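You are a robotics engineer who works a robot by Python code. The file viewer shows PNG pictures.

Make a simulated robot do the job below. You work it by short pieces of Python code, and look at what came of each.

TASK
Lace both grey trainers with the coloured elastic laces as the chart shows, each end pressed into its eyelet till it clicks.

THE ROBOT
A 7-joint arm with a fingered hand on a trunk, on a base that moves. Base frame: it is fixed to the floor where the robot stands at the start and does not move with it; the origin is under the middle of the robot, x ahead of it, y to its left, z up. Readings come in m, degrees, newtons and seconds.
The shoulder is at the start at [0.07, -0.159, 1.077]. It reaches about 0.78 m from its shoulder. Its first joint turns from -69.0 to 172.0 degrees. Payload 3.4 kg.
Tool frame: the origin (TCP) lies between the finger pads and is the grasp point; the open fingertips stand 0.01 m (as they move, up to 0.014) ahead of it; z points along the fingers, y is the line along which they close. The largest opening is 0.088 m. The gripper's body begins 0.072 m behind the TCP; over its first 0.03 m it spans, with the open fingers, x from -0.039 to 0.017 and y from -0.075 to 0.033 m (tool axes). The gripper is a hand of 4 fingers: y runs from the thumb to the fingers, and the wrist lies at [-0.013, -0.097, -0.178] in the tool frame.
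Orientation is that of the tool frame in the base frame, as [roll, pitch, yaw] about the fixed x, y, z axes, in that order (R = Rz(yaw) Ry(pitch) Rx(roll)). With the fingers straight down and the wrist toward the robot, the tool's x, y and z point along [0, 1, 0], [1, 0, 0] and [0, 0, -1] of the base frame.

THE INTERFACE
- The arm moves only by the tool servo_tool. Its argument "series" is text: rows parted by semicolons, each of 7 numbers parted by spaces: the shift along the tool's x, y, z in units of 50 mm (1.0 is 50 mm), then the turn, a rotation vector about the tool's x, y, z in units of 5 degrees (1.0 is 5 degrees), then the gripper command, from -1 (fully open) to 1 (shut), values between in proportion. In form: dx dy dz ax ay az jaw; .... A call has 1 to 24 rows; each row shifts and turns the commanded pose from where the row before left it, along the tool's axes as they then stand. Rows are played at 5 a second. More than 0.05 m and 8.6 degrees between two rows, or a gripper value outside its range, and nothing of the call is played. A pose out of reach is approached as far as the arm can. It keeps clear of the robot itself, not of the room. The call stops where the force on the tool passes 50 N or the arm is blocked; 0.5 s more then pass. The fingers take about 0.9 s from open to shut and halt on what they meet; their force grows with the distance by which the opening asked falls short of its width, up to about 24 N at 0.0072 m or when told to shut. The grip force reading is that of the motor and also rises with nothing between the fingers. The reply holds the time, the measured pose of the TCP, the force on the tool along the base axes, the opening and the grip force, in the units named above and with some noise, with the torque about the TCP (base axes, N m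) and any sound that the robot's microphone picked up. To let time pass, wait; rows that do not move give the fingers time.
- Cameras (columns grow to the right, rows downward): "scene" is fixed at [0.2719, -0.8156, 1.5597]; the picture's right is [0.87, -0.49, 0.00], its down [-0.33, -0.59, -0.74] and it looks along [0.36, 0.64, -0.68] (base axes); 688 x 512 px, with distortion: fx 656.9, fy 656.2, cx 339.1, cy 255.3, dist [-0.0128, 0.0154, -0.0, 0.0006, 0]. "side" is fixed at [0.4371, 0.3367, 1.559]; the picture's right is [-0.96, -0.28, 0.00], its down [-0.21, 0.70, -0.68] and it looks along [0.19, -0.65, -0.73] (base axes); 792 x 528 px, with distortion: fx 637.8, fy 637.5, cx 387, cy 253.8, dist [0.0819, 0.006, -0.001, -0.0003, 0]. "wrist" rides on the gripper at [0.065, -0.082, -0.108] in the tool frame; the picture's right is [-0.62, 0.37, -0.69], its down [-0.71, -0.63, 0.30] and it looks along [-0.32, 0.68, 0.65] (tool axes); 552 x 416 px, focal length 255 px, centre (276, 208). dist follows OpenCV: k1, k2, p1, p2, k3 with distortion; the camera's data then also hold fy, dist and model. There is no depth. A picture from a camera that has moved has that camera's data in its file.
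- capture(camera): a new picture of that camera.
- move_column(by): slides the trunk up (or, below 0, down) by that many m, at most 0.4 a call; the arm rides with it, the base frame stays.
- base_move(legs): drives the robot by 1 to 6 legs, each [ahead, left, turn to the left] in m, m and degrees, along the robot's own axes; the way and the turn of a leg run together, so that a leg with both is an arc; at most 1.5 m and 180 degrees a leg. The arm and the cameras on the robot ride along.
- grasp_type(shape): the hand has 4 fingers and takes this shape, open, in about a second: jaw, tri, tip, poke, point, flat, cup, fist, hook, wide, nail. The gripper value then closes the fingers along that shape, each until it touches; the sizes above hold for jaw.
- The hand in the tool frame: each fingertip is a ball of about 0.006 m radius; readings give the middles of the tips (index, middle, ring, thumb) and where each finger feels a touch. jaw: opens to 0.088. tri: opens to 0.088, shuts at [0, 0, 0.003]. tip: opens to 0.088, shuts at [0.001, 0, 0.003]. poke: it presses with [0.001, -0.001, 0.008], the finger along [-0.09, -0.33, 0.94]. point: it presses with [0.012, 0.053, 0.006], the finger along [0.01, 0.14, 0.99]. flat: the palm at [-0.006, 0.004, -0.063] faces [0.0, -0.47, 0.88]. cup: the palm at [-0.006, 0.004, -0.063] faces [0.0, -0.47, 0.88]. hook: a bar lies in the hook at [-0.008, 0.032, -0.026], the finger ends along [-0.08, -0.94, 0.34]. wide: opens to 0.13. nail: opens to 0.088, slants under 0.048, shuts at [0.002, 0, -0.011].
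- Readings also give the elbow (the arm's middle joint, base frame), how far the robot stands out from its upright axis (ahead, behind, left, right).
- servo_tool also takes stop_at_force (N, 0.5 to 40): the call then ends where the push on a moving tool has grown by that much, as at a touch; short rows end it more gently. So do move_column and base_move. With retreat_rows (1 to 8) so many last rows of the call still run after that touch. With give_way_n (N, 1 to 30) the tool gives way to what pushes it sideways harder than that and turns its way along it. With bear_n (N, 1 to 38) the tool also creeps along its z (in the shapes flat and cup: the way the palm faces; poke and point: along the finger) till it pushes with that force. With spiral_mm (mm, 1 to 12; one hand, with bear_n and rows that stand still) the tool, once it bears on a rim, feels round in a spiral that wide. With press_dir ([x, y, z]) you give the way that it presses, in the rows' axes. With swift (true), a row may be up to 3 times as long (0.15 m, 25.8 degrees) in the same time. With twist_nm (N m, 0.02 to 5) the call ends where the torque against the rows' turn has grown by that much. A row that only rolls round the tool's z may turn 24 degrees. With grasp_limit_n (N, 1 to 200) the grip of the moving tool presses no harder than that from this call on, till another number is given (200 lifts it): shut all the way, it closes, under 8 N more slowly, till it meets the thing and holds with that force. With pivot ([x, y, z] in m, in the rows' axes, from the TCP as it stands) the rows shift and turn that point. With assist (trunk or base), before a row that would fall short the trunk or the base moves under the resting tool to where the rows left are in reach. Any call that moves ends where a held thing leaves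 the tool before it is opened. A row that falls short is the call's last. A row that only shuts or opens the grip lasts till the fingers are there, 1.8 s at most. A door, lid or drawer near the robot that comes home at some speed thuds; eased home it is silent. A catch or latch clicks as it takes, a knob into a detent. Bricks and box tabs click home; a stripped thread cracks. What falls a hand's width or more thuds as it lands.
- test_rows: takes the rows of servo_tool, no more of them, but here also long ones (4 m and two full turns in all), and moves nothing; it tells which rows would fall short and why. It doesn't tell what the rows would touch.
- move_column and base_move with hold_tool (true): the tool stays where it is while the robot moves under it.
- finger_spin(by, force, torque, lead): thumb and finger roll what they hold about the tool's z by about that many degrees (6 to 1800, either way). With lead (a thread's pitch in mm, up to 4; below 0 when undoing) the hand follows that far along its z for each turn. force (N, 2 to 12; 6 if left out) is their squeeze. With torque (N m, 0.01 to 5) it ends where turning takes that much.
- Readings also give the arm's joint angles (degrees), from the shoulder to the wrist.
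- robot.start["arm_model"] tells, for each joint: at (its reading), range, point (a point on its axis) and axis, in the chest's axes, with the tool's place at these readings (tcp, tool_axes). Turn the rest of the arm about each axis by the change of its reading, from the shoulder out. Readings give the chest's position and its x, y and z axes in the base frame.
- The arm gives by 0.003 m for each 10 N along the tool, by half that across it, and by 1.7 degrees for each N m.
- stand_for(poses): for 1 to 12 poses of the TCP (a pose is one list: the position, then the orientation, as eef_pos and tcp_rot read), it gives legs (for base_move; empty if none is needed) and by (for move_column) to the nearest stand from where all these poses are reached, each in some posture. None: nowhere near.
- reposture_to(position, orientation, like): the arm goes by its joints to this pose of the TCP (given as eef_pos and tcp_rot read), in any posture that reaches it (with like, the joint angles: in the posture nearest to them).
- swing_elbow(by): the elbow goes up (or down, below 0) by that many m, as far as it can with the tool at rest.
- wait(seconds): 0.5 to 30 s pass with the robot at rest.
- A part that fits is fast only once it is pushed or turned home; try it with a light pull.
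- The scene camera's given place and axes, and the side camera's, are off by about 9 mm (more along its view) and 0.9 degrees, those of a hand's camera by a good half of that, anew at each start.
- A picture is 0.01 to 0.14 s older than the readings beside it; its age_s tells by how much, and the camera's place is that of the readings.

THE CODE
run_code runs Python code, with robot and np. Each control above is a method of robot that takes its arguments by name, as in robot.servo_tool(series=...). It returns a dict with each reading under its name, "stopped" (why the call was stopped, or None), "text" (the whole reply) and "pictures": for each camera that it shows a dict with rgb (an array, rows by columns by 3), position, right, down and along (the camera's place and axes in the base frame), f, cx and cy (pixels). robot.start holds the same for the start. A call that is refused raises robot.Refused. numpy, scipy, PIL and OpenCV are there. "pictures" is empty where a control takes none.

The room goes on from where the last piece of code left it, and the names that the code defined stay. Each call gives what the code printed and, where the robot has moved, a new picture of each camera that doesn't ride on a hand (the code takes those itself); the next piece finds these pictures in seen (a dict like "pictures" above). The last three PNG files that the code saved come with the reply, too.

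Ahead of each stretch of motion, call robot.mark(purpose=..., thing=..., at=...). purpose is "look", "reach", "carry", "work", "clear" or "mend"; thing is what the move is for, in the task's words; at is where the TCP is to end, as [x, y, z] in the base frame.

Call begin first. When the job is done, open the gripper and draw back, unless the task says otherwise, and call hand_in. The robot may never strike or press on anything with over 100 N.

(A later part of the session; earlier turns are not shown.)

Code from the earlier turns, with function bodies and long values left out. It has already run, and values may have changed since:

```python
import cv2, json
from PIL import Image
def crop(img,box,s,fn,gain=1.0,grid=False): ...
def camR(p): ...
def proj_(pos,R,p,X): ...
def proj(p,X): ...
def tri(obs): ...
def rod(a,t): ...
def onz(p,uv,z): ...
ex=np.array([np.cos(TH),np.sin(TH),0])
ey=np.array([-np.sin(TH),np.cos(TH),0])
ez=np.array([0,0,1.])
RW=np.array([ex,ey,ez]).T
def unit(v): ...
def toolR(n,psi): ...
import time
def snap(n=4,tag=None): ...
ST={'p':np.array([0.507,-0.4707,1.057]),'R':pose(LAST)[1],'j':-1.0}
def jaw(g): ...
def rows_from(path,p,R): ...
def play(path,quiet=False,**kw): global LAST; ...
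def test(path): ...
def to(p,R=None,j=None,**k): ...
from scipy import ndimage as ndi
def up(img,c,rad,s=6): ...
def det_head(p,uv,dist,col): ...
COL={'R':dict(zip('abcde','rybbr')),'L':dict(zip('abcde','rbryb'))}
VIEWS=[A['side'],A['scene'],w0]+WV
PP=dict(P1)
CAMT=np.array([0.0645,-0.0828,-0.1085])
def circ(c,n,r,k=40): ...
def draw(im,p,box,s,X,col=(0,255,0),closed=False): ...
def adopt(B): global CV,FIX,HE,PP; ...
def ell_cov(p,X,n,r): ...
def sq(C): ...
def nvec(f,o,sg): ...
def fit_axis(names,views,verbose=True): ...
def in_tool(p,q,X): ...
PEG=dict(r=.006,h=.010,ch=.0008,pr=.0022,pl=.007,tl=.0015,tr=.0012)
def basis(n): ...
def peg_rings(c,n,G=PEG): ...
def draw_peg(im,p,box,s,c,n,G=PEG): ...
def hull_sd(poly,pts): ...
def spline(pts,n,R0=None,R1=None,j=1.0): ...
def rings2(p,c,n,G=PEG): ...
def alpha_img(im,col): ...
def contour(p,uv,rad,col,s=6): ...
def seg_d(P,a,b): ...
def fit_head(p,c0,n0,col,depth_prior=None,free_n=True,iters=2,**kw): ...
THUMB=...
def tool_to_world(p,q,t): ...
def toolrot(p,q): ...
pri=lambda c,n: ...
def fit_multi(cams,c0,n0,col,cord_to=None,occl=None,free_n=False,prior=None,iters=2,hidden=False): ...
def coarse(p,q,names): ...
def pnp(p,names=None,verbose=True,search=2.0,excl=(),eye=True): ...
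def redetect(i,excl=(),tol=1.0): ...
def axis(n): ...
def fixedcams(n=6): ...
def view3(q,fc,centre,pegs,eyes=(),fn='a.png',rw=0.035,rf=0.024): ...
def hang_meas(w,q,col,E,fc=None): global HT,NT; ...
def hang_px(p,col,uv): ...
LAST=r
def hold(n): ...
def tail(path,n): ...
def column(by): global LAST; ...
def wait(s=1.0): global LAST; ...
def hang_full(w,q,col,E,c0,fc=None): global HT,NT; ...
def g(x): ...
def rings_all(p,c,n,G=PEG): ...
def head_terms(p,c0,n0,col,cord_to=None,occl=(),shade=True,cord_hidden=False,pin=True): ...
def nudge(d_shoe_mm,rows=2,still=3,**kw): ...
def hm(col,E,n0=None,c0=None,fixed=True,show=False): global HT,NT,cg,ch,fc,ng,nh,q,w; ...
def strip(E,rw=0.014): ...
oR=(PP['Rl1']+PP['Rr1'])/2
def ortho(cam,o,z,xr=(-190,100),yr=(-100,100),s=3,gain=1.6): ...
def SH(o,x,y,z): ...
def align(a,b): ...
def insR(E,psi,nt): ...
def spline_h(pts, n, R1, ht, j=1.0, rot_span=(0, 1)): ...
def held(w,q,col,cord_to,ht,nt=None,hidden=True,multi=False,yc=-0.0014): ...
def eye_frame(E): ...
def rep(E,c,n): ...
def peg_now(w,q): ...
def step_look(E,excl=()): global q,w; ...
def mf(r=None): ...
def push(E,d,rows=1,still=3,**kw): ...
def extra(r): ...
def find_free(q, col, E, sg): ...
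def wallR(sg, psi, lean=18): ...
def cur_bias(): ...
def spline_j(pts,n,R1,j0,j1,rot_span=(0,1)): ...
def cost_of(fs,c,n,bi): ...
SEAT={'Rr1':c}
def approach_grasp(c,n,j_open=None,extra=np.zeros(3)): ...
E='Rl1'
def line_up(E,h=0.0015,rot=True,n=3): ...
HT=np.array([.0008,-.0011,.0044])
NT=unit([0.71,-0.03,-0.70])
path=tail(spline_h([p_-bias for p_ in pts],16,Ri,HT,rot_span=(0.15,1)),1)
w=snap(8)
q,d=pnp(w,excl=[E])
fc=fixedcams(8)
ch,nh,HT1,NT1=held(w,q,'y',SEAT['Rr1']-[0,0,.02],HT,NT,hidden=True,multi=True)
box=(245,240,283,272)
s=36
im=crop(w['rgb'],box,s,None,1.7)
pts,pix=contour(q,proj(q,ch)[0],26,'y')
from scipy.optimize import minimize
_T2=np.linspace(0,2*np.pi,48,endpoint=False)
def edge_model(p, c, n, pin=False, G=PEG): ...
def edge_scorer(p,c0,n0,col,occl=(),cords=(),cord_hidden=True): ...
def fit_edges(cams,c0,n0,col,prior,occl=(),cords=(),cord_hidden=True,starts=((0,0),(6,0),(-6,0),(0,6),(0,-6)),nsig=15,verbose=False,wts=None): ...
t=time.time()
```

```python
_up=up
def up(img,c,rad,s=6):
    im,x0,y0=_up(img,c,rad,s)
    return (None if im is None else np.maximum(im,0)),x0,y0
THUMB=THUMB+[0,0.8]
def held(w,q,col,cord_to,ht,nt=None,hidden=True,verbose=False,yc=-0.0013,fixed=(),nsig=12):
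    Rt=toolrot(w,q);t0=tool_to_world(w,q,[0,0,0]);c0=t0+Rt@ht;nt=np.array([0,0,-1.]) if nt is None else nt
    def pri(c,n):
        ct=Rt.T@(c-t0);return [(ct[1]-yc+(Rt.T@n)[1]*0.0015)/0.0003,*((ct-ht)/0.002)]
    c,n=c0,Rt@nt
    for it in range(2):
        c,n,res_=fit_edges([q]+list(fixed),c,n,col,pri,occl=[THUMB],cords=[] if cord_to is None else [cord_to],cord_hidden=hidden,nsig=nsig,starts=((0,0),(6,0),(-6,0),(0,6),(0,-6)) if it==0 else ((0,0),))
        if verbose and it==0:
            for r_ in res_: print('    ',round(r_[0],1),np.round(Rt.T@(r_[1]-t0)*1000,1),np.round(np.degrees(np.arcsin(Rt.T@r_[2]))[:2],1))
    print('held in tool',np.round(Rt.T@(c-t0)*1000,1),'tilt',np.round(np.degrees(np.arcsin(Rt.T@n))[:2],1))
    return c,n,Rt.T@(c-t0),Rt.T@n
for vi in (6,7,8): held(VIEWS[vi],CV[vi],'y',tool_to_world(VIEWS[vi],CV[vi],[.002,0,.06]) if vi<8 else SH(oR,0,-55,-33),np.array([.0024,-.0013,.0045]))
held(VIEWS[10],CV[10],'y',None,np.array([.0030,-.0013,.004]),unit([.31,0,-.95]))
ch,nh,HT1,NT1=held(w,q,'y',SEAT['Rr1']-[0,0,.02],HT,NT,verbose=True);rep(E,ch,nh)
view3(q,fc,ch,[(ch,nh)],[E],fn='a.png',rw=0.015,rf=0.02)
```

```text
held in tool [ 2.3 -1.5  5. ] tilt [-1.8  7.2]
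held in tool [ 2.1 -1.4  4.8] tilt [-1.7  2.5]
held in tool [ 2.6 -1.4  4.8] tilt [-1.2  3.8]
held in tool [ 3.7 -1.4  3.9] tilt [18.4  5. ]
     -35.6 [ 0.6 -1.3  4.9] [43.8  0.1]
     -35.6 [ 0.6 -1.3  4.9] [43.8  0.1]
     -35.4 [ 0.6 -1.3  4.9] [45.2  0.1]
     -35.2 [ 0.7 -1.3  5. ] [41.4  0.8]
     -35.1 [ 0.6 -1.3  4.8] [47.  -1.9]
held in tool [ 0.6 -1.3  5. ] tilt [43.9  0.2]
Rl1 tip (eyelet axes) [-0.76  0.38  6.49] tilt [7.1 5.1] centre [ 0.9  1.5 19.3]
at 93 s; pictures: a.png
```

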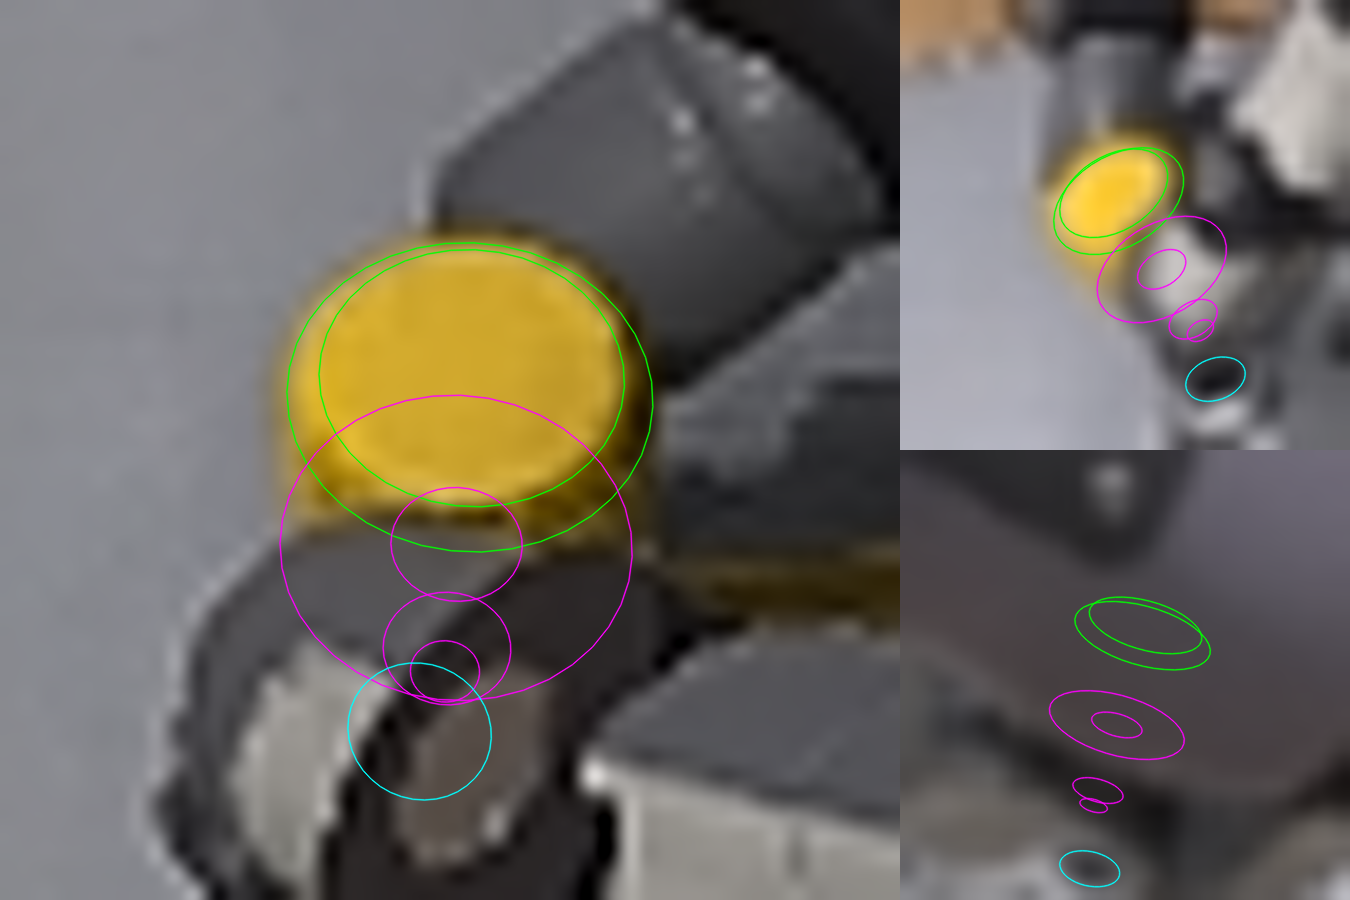

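```python
HT=np.array([.0005,-.0013,.0049]);NT=unit([np.sin(np.radians(45.5)),0,-np.cos(np.radians(45.5))])
robot.mark(purpose='work',thing='yellow lace: press the second end into the left toe eyelet',at=list(PP[E]+axis(E)*0.01))
fr=[];line_up(E,0.0015,rot=False);tip=step_look(E)
push(E,[-tip[0]*.8,-tip[1]*.8,-(tip[2]+0.3)],rows=2);tip=step_look(E)
push(E,[-tip[0]*.6,-tip[1]*.6,-1.8],rows=1);tip=step_look(E)
c,n,h_,n_=held(w,q,'y',SEAT['Rr1']-[0,0,.02],HT,NT);rep(E,c,n)
Image.fromarray(np.hstack(fr)).save('a.png')
```

```text
Rl1 tip (eyelet axes) [0.96 0.14 1.72] tilt [7.8 6.5] centre [ 2.7  1.6 14.5]
push [-0.77 -0.11 -2.02] F [-0.3   0.37  0.6 ] grip 8.8 0.0086 None ['touch: [[0.0008, 0.0045, 0.0031], -, -, [0.0005, -0.007, 0.0034]]']
Rl1 tip (eyelet axes) [ 0.57 -0.78 -1.  ] tilt [7.9 6.5] centre [ 2.3  0.7 11.8]
push [-0.34  0.47 -1.8 ] F [0.35 0.51 1.29] grip 8.8 0.0086 None ['touch: [[0.0003, 0.004, 0.0028], -, -, [0.0005, -0.0072, 0.0037]]']
Rl1 tip (eyelet axes) [ 0.02 -0.68 -2.35] tilt [7.8 6.5] centre [ 1.8  0.8 10.4]
held in tool [ 0.8 -1.3  4.9] tilt [45.8  1.3]
Rl1 tip (eyelet axes) [-0.06 -0.33 -2.12] tilt [9.  5.9] centre [ 2.   1.  10.6]
at 97 s; pictures: scene, side, a.png
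```

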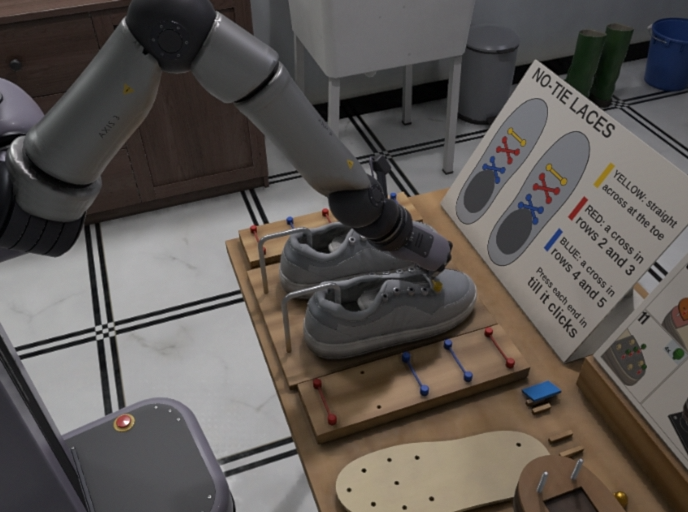

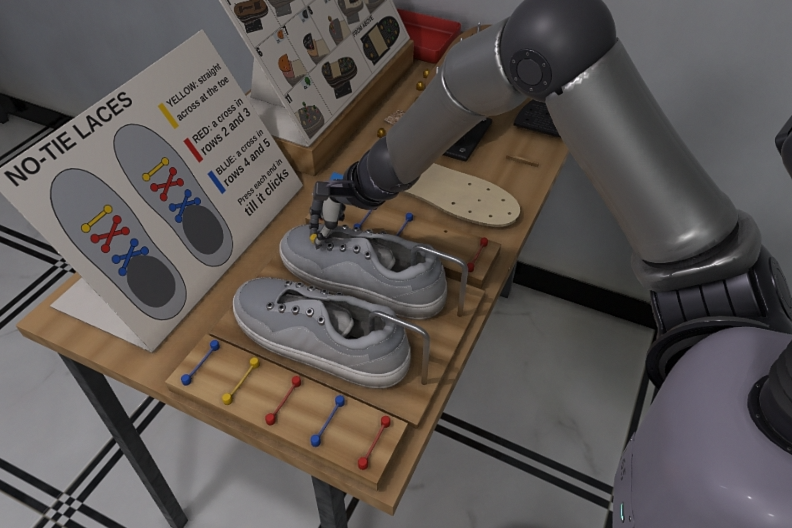

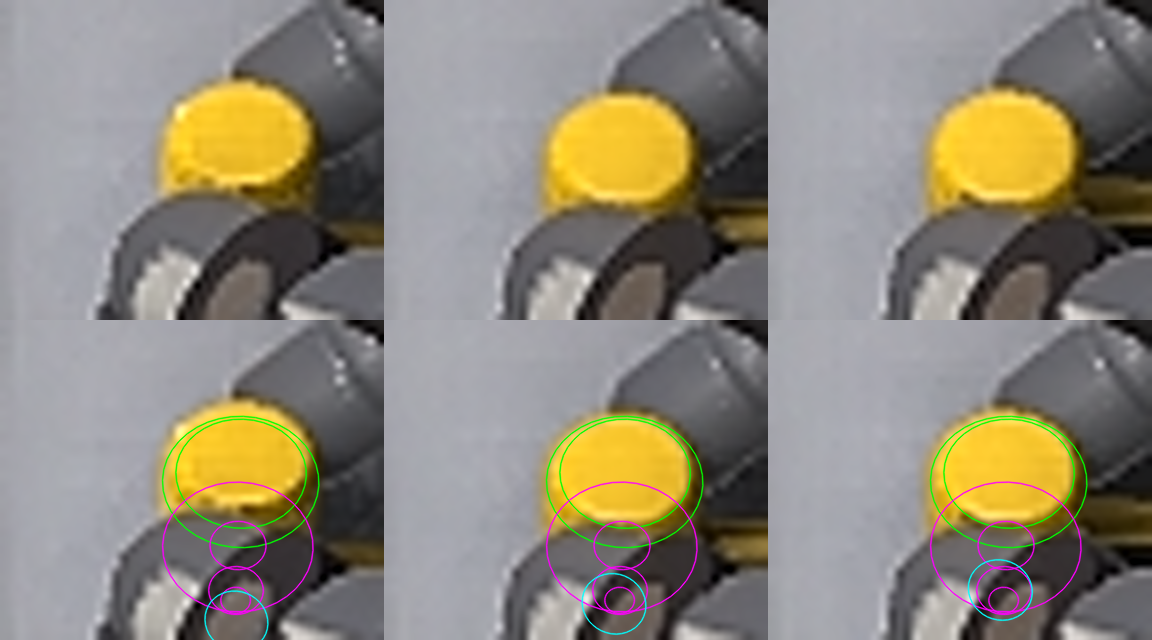

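```python
def swing(E,deg,d,rows=2,still=3):
    # turns the hand about the pinch line (top of the hand toward tool +x for deg>0) while the pinch shifts by d (eyelet axes, mm)
    p=ST['p'].copy();R=ST['R'];cp=np.array([.0008,-.0012,.003]);c=p+R@cp;dv=eye_frame(E)@np.array(d)/1000;path=[]
    for i in range(rows):
        t=(i+1)/rows;Rn=rod(R[:,1],-np.radians(deg)*t)@R;path.append((c+dv*t-Rn@cp,Rn,1.0))
    r=play(tail(path,still),quiet=True);print('swing',deg,d,'F(eye)',np.round(mf()@eye_frame(E),2),'F(tool)',np.round(mf()@ST['R'],2),'grip',r['finger_force'],r['finger_gap'],r['stopped'],extra(r),r['fingertips'][0],r['fingertips'][3],r['joint angles']);return r
def refit(E,col,cord=None,**k):
    global w,q,HT,NT
    w=snap(5);q,d=pnp(w,excl=[E],verbose=False);c,n,HT,NT=held(w,q,col,cord,HT,NT,**k);tip=rep(E,c,n)
    box=(236,240,284,280);im=crop(w['rgb'],box,8,None,1.6);b=im.copy();draw_peg(b,q,box,8,c,n);draw(b,q,box,8,circ(PP[E],axis(E),.0026),(0,255,255));fr.append(np.vstack([im,b]));return c,n
fr=[]
swing(E,0,[-1.8,-0.8,-0.8]);NT=unit([.62,0,-.78]);c,n=refit(E,'y')
Image.fromarray(np.hstack(fr)).save('a.png')
```

```text
swing 0 [-1.8, -0.8, -0.8] F(eye) [1.22 0.21 0.92] F(tool) [ 1.3   0.79 -0.23] grip 8.8 0.0086 None [] [0.0011, 0.0078, 0.003] [-0.0006, -0.0112, 0.0025] [142.1, 10.1, -21.1, 107.7, -56.2, 10.3, 98.0]
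held in tool [ 1.1 -1.3  4.8] tilt [41.1  1.7]
Rl1 tip (eyelet axes) [-0.57 -0.27 -2.17] tilt [6.5 2.1] centre [ 0.9  0.2 10.7]
at 98 s; pictures: scene, side, a.png
```

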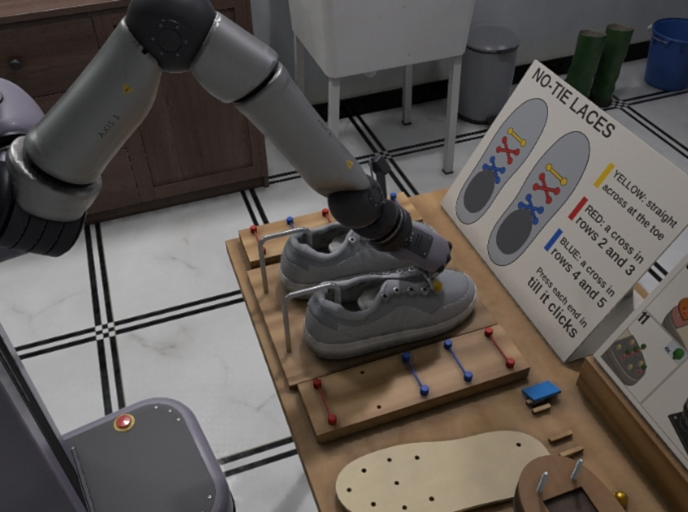

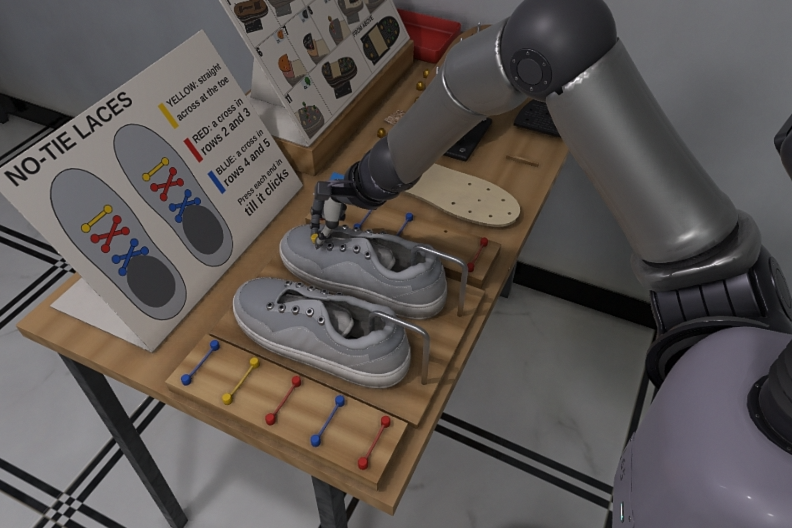

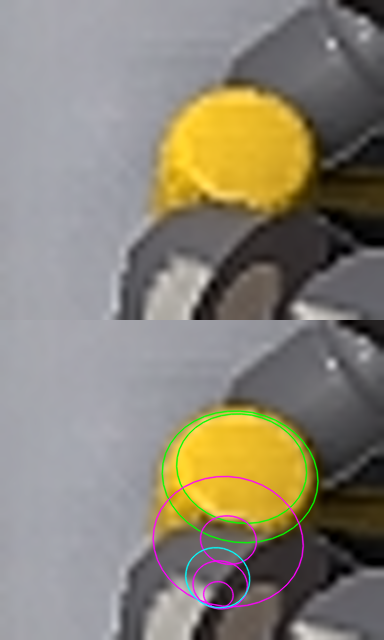

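```python
def tiltx(nt,deg): return rod(np.array([0,1.,0]),np.radians(deg))@nt
fr=[]
swing(E,14,[-0.9,-0.4,-0.6],rows=3);NT=tiltx(NT,17);c,n=refit(E,'y')
F=eye_frame(E);e=(c-PP[E])@F*1000;tipz=((c-n*.013-PP[E])@F*1000)
if np.hypot(*tipz[:2])<1.6 and tipz[2]<-1.2:
    a=np.degrees(np.arcsin(NT[0]))-3
    swing(E,a,[-e[0],-e[1],-0.6],rows=5);NT=tiltx(NT,a);c,n=refit(E,'y')
Image.fromarray(np.hstack(fr)).save('a.png')
```

```text
swing 14 [-0.9, -0.4, -0.6] F(eye) [1.74 0.67 2.02] F(tool) [ 2.25  0.87 -1.32] grip 9.4 0.0086 None [] [0.0011, 0.0078, 0.003] [0.0005, -0.0102, 0.0023] [142.7, 13.1, -12.7, 102.3, -58.3, -11.2, 91.2]
held in tool [ 1.8 -1.3  4.4] tilt [28.8  0.8]
Rl1 tip (eyelet axes) [-0.38 -0.01 -2.89] tilt [6.6 3.8] centre [ 1.1  0.9 10. ]
swing 25.7554591000941 [np.float64(-1.1149002619721646), np.float64(-0.8620770963225468), -0.6] F(eye) [ 2.51 -1.21  1.34] F(tool) [ 0.53  2.67 -1.46] grip 8.5 0.0092 None [] [0.0011, 0.0078, 0.003] [0.0007, -0.0086, 0.0005] [135.3, 9.5, -3.9, 88.7, -54.1, -41.3, 75.5]
held in tool [ 5.6 -1.4  1.4] tilt [7.8 8.7]
Rl1 tip (eyelet axes) [-2.97  2.05 -1.04] tilt [15.7  2.6] centre [ 0.6  2.6 11.4]
at 101 s; pictures: scene, side, a.png
```

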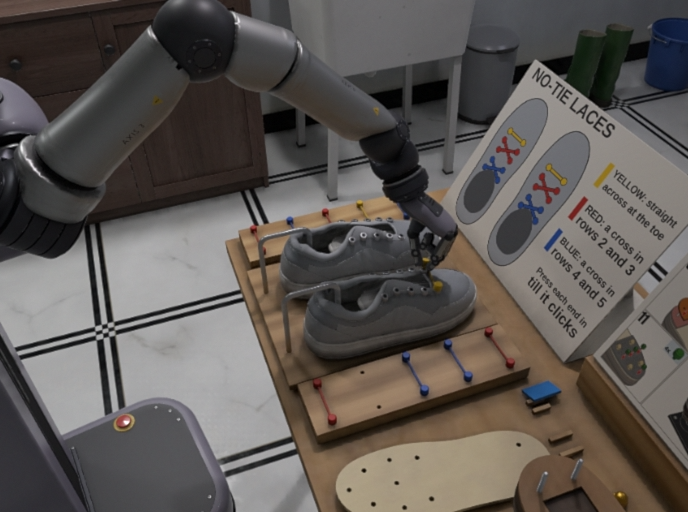

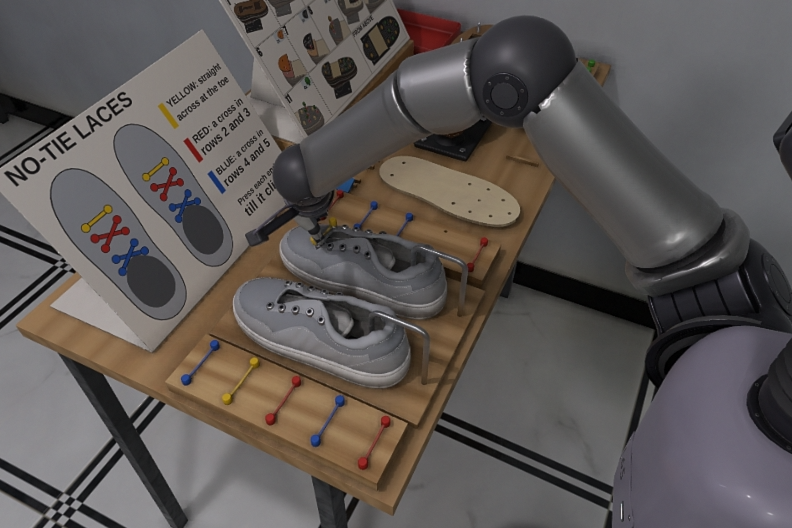

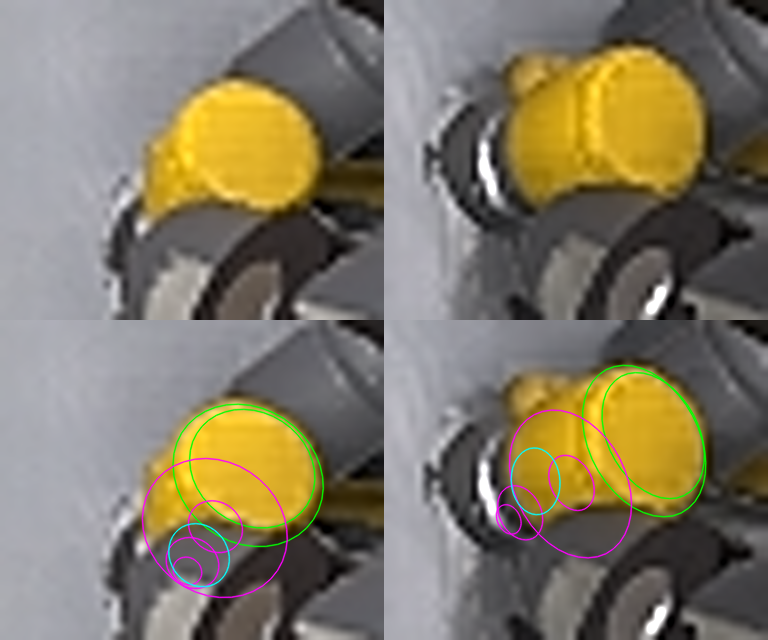

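```python
w=snap(8);q,d=pnp(w,excl=[E]);fc=fixedcams(8);F=eye_frame(E)
def fit_in_hole(E,col,depth,cams=None,occl=None,n0=None):
    F=eye_frame(E);n0=axis(E) if n0 is None else n0;c0=PP[E]+n0*(0.013-depth)
    def pri(c,n):
        s=-((c-PP[E])@F[:,2]+0.001)/(n@F[:,2]);return ((c+s*n-PP[E])@F)[:2]/0.0004
    c,n=c0,n0
    for it in range(2): c,n,res_=fit_edges(cams or [q],c,n,col,pri,occl=[THUMB] if occl is None else occl)
    return c,n
c,n=fit_in_hole(E,'y',0.003,occl=[THUMB-[0,2.5]]);rep(E,c,n);print(in_tool(w,q,c)*1000,np.degrees(toolrot(w,q).T@n),LAST['touch'])
view3(q,fc,c,[(c,n)],[E],fn='a.png',rw=0.02,rf=0.025)
```

```text
pnp mm [ 0.65  0.78 -0.75] deg [0.11 0.09 0.03] Lr1:0.1 Lr2:0.1 Lr3:0.0 Rl2:0.0 Rl3:0.1 Rl4:0.0 hRcr:1.0 hRel:0.3
Rl1 tip (eyelet axes) [-0.07 -0.12 -3.03] tilt [5.4 5.5] centre [1.1 1.1 9.9]
[4.8579 0.0671 3.0432] [  3.4207  -1.3018 -57.1788] [[0.0024, 0.0051, 0.0028], None, None, [0.0035, -0.0046, 0.001]]
at 101 s; pictures: a.png
```

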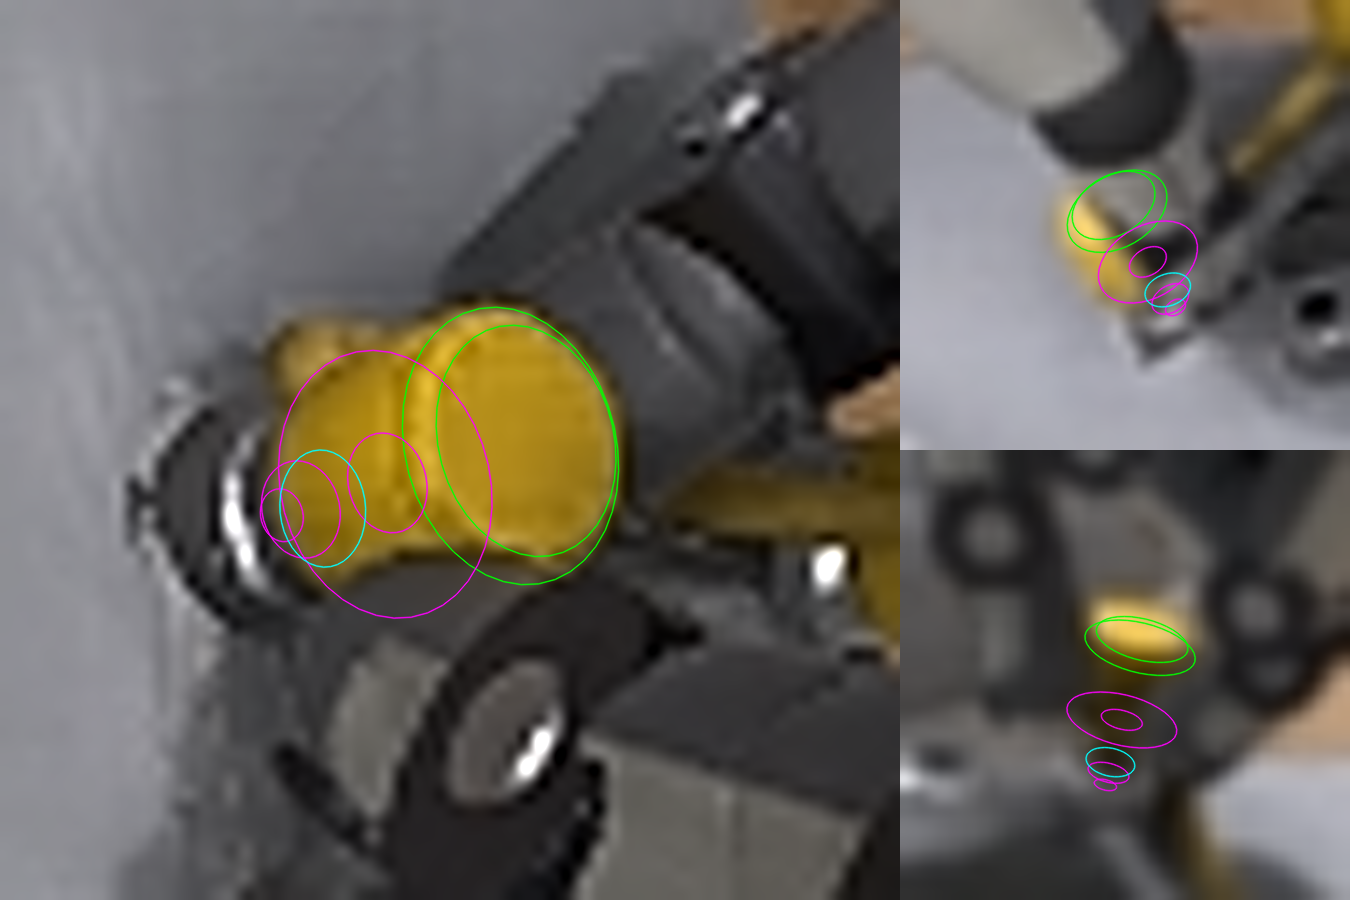

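```python
VIEWS.append(w);CV.append(q)
AXE={}
for i in range(1,6):
    for pair in (['Rl%d'%i,'Lr%d'%i],['Rr%d'%i,'Ll%d'%i]):
        x=fit_axis(pair,range(4,len(VIEWS)))
        for n_ in pair: AXE[n_]=(x[0],x[1])
VIEWS.pop();CV.pop()
```

```text
['Rl1', 'Lr1'] [12.07  4.06  2.66] rms 0.133 10
['Rr1', 'Ll1'] [5.28 3.82 2.6 ] rms 0.119 6
['Rl2', 'Lr2'] [ 5.51 12.76  2.64] rms 0.106 12
['Rr2', 'Ll2'] [ 6.38 11.9   2.57] rms 0.168 7
['Rl3', 'Lr3'] [ 5.5  16.33  2.67] rms 0.162 12
['Rr3', 'Ll3'] [ 7.04 15.43  2.61] rms 0.169 8
['Rl4', 'Lr4'] [ 2.81 21.38  2.65] rms 0.111 8
['Rr4', 'Ll4'] [ 4.03 20.89  2.65] rms 0.107 7
['Rl5', 'Lr5'] [ 7.93 23.88  2.64] rms 0.109 5
['Rr5', 'Ll5'] [ 8.93 22.56  2.67] rms 0.135 5
at 101 s; pictures: none, as the robot has not moved
```

```python
AXE.update({'Rl1':(12,4.5),'Lr1':(12,4.5),'Rr1':(7,4.5),'Ll1':(7,4.5)})
def axis(n): return nvec(*AXE[n],1 if n[1]=='l' else -1)
F=eye_frame(E);Q=align(n,axis(E));t0=tool_to_world(w,q,[0,0,0]);piv=c-n*0.011
dl=piv+Q@(t0-piv)-t0+ST['R'][:,1]*0.0010-F[:,2]*0.001
play(tail(to(ST['p']+dl,Q@ST['R'],n=2),3),quiet=True);print(mf()@ST['R'],LAST['finger_force'],LAST['touch'])
fr=[]
def inhole(E,col,depth):
    global w,q
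    w=snap(4);q,d=pnp(w,excl=[E],verbose=False);c,n=fit_in_hole(E,col,depth,occl=[THUMB-[0,2]]);tip=rep(E,c,n);print('   in tool',np.round(in_tool(w,q,c)*1000,1),np.round(np.degrees(toolrot(w,q).T@n)[:2],1),'F tool',np.round(mf()@ST['R'],1))
    box=(236,240,284,280);im=crop(w['rgb'],box,8,None,1.6);b=im.copy();draw_peg(b,q,box,8,c,n);fr.append(np.vstack([im,b]));return c,n,tip
c,n,tip=inhole(E,'y',0.0035)
push(E,[0,0,-2.0]);c,n,tip=inhole(E,'y',0.0045)
Image.fromarray(np.hstack(fr)).save('a.png')
```

```text
Traceback (most recent call last):
  File "code73", line 6, in <module>
    play(tail(to(ST['p']+dl,Q@ST['R'],n=2),3),quiet=True);print(mf()@ST['R'],LAST['finger_force'],LAST['touch'])
                                                                                                  ~~~~^^^^^^^^^
KeyError: 'touch'
at 102 s; pictures: scene, side
```

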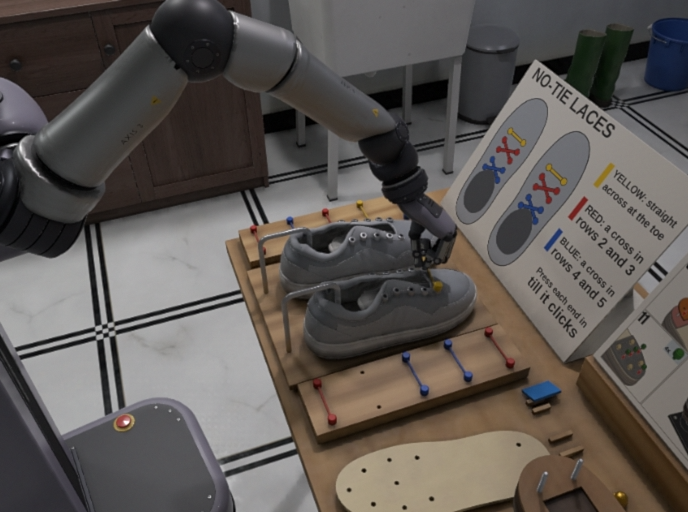

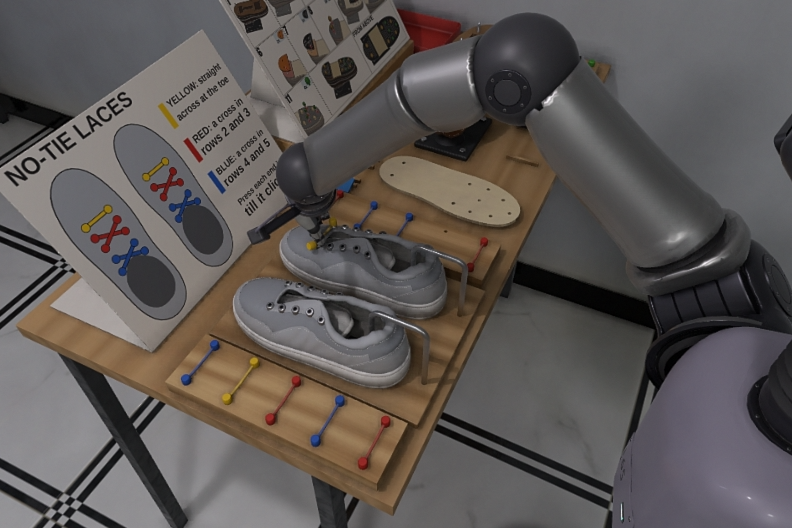

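```python
print(LAST['text'])
w=snap(8);q,d=pnp(w,excl=[E]);fc=fixedcams(8)
view3(q,fc,PP[E]+[0,0,.005],[],[E],fn='a.png',rw=0.03,rf=0.03)
```

```text
clock: 101.9
eef_pos: [0.7202, -0.2634, 0.8956]
tcp_rot: [-173.4, 12.0, 41.2]
wrist_force: [0.6, -0.3, -0.4]
wrist_torque: [-0.04, 0.01, -0.01]
finger_gap: 0.0001
finger_force: 3.0
shape: tip
fingertips: [[0.002, 0.0019, 0.003], [-0.0075, -0.0043, -0.0404], [-0.0211, -0.0062, -0.0471], [-0.0001, -0.0081, 0.003]]
joint angles: [135.8, 10.1, -4.1, 89.4, -53.8, -39.9, 75.7]
elbow: [0.4599, -0.161, 1.2671]
joints allow a turn about the tool's z of: [80.0, -130.0]
trunk travel left (down, up): [-0.711, 0.129]
robot x, y, heading: [0.181, 0.0509, -0.2]
stands out: [0.592, 0.244, 0.246, 0.354]
chest position: [0.1807, 0.0481, 1.0877]
chest axes: [[1.0, -0.0014, -0.0011], [0.0014, 1.0, 0.0005], [0.0011, -0.0005, 1.0]]
stopped in row 3: the held thing left the tool; the commanded pose is now the measured one
pnp mm [ 0.38 -0.64 -0.54] deg [0.05 0.05 0.  ] Lr1:0.0 Lr2:0.0 Lr3:0.0 Rl2:0.1 Rl3:0.1 Rl4:0.1 hRcr:0.0 hRel:0.2
at 105 s; pictures: a.png
```

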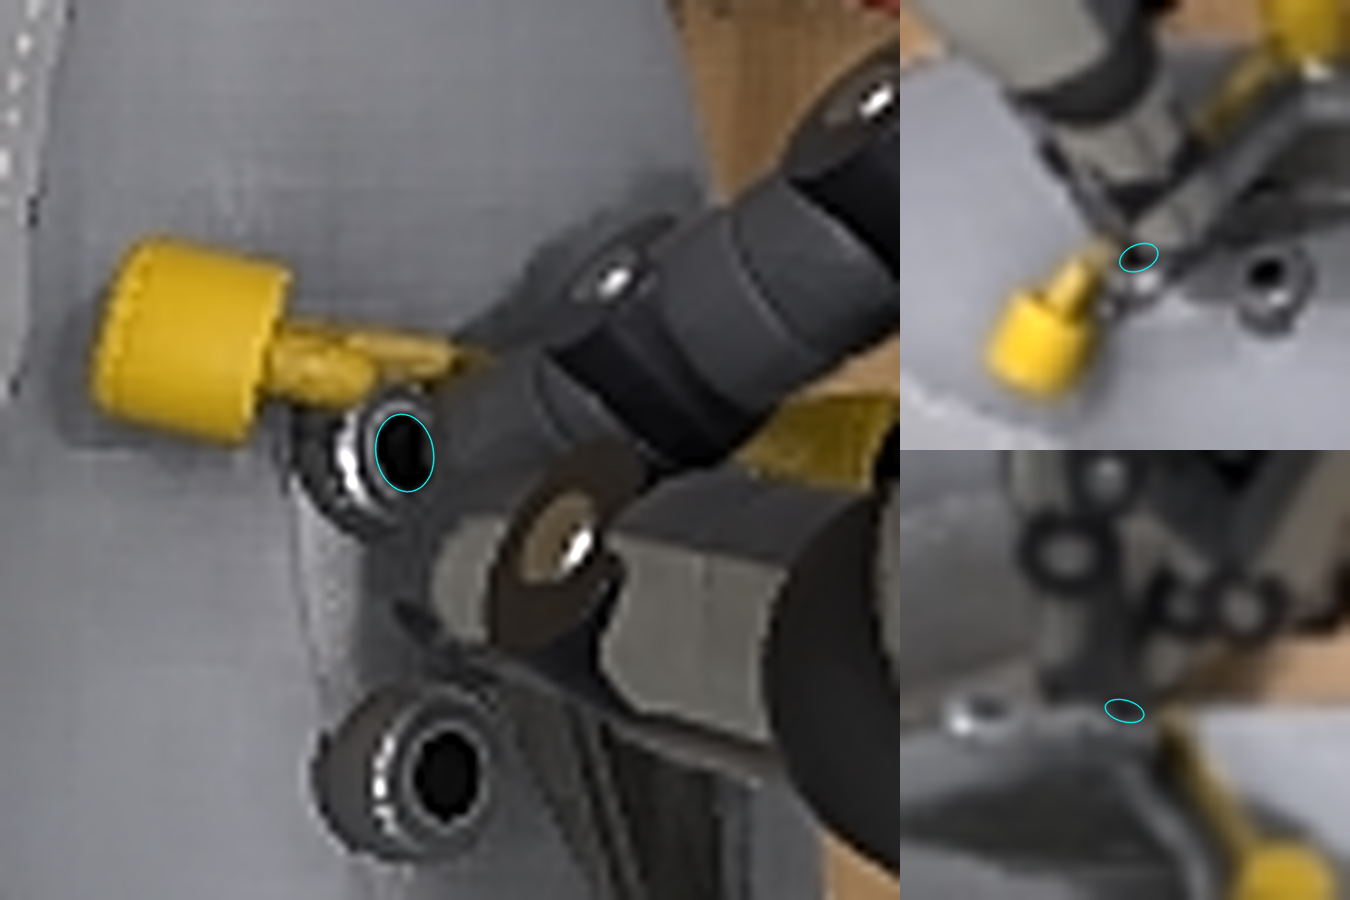

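```python
X,e=tri([(q,proj(q,PP[E]+[0,0,.005])[0]+(np.array([190,338])-450)/900*2*int(0.03*255/((PP[E]+[0,0,.005]-q['position'])@camR(q))[2])),(fc[0],det_head(fc[0],proj(fc[0],SH(oR,6,38,-5))[0],0.9,'y')['c'])]);print((X-oR)@RW*1000,e)
c,n=X,RW@unit([.2,.9,-.3])
for k in range(2): c,n,bi,fs=fit_multi([q,fc[0]],c,n,'y',free_n=True,iters=3)
print((c-oR)@RW*1000,n@RW,np.linalg.norm(c-SEAT['Rr1']),'tilt',np.degrees(np.arccos(n[2])),'az',np.degrees(np.arctan2(n@ey,n@ex)))
cf,nf=c,n
view3(q,fc,c,[(c,n)],[E],fn='a.png',rw=0.025,rf=0.025)
```

```text
[ 6.7184 36.5797 -5.6895] [0.05581634677683629, 0.022921466836720746]
[ 7.0828 36.1586 -7.4345] [ 0.1258  0.8465 -0.5173] 0.0609543922498946 tilt 121.14997096445023 az 81.54404692371789
at 105 s; pictures: a.png
```

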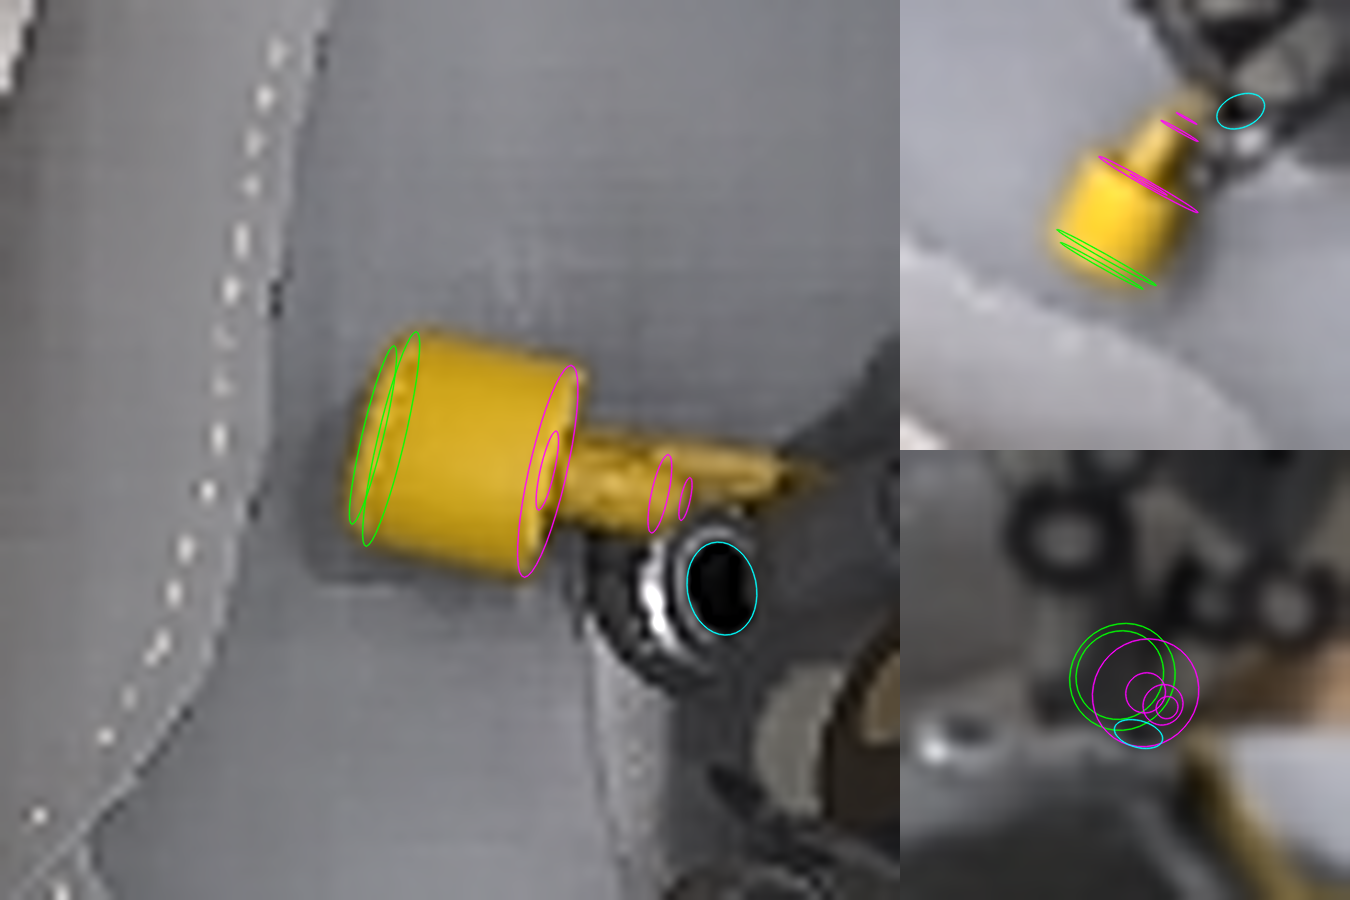

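```python
az=np.degrees(np.arctan2(nf@ey,nf@ex));Rg=wallR(1,az-90,30);CP=np.array([0.0010,-0.0010,0.0046])
gp=cf+0.0005*nf-Rg@CP;bias=cur_bias();print('bias',bias*1000,'camera at',(gp+Rg@CAMT-oR)@RW*1000)
p=ST['p'].copy();R=ST['R'];pre=gp-Rg[:,2]*0.016-np.array([0,.002,.0025])
path=tail([(a,b,jaw(.023)) for a,b,_ in spline_h([p,p+[0,0,.008],(p+pre)/2+[0,0,.012],pre],10,Rg,np.zeros(3),rot_span=(0.1,1))],1)
print(test(path))
Rrel=wallR(-1,0,62);prel=SH(oR,0,-76,-22)-Rrel@CP
print(robot.test_rows(series='; '.join(rows_from([(pre,Rg,1),(SH(oR,3,0,40),toolR(ez,0),1),(SH(oR,0,-55,25),wallR(-1,0,35),1),(prel,Rrel,1)],ST['p'],ST['R'])))['text'])
print('wrist',prel+Rrel@np.array([-.013,-.097,-.178]),'last',tri([(CV[0],(437,70)),(CV[1],(580,460))])[0],[onz(CV[0],uv,0.955) for uv in ((428,90),(445,100),(462,96))])
```

```text
bias [ 0.3819 -0.6355 -0.5352] camera at [-57.3629 158.9405  58.5043]
every row is in reach
fingertips at the last pose, as now bent (base frame): [[0.736, -0.241, 0.886], [0.737, -0.225, 0.934], [0.733, -0.233, 0.948], [0.729, -0.244, 0.89]]
every row is in reach
fingertips at the last pose, as now bent (base frame): [[0.705, -0.36, 0.864], [0.692, -0.407, 0.877], [0.689, -0.42, 0.868], [0.699, -0.362, 0.859]]
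wrist [ 0.5788 -0.5075  0.9338] last [ 0.6349 -0.6372  0.9675] [array([ 0.6382, -0.5913,  0.955 ]), array([ 0.6038, -0.5697,  0.955 ]), array([ 0.579 , -0.5886,  0.955 ])]
at 105 s; pictures: scene, side
```

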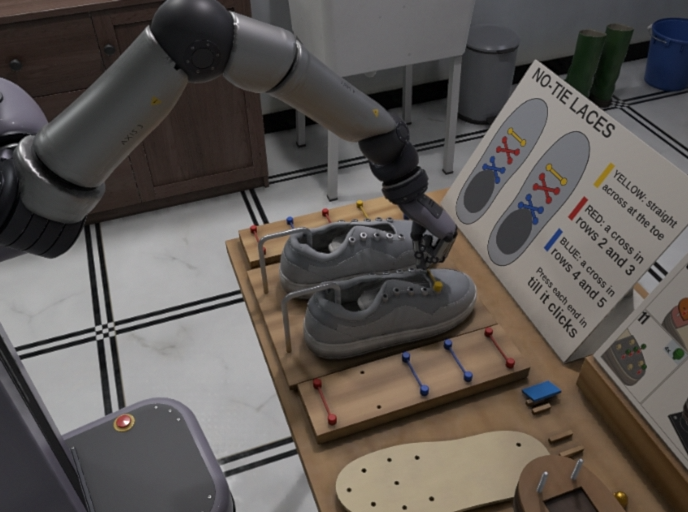

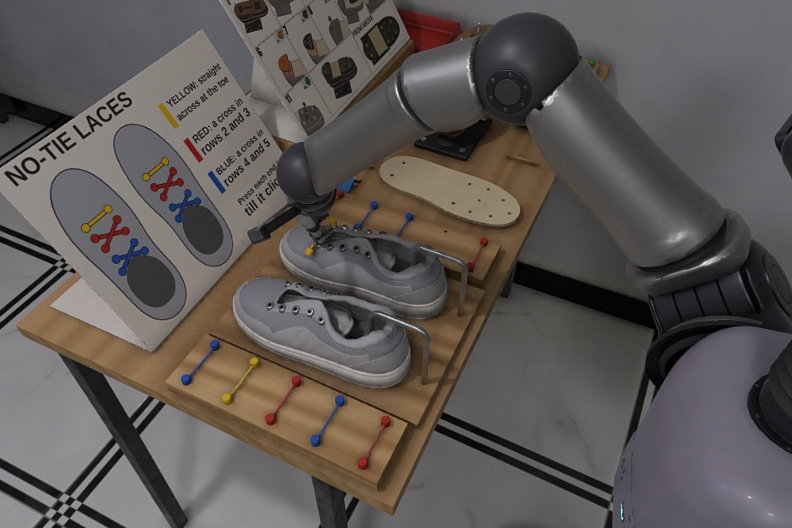

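```python
robot.mark(purpose='mend',thing='yellow lace: second end lying on the trainer',at=list(gp))
pre=gp-Rg[:,2]*0.016-np.array([0,.001,.001])
path=tail([(a,b,jaw(.023)) for a,b,_ in spline_h([p,p+[0,0,.007],(p+pre)/2+[0,0,.011],pre],9,Rg,np.zeros(3),rot_span=(0.1,1))],1)
play(path)
w=snap(8);q,d=pnp(w);fc=fixedcams(4);print(cur_bias()*1000)
c,n,bi,fs=fit_multi([q],cf,nf,'y',free_n=True,iters=2,occl=[THUMB+[-3,11]],prior=lambda c,n:(c-cf)/0.0007)
print((c-cf)@RW*1000,n@RW)
view3(q,fc,cf,[(cf,nf)],[E],fn='a.png',rw=0.03,rf=0.025)
```

```text
clock=107.4 pos=[0.7347, -0.2429, 0.8915] rot=[179.9, 30.2, 71.3] force=[0.2, 0.6, -0.1] gap=0.0214 force=0.1 joint angles=[134.3, -6.0, -9.7, 97.6, -75.8, -24.9, 76.2] | stopped: None | joints allow a turn about the tool's z of: [110.0, -120.0]
pnp mm [0.12 0.18 0.2 ] deg [-0.    0.08 -0.05] Ll1:0.2 Ll2:0.2 Ll3:0.1 Lr1:0.0 Lr2:0.1 Lr3:0.1 Rl2:0.1 Rl3:0.1
[ 0.7585 -0.4956 -0.4021]
[ 0.2564 -0.0052  0.7131] [ 0.2197  0.7118 -0.6671]
at 107 s; pictures: scene, side, a.png
```

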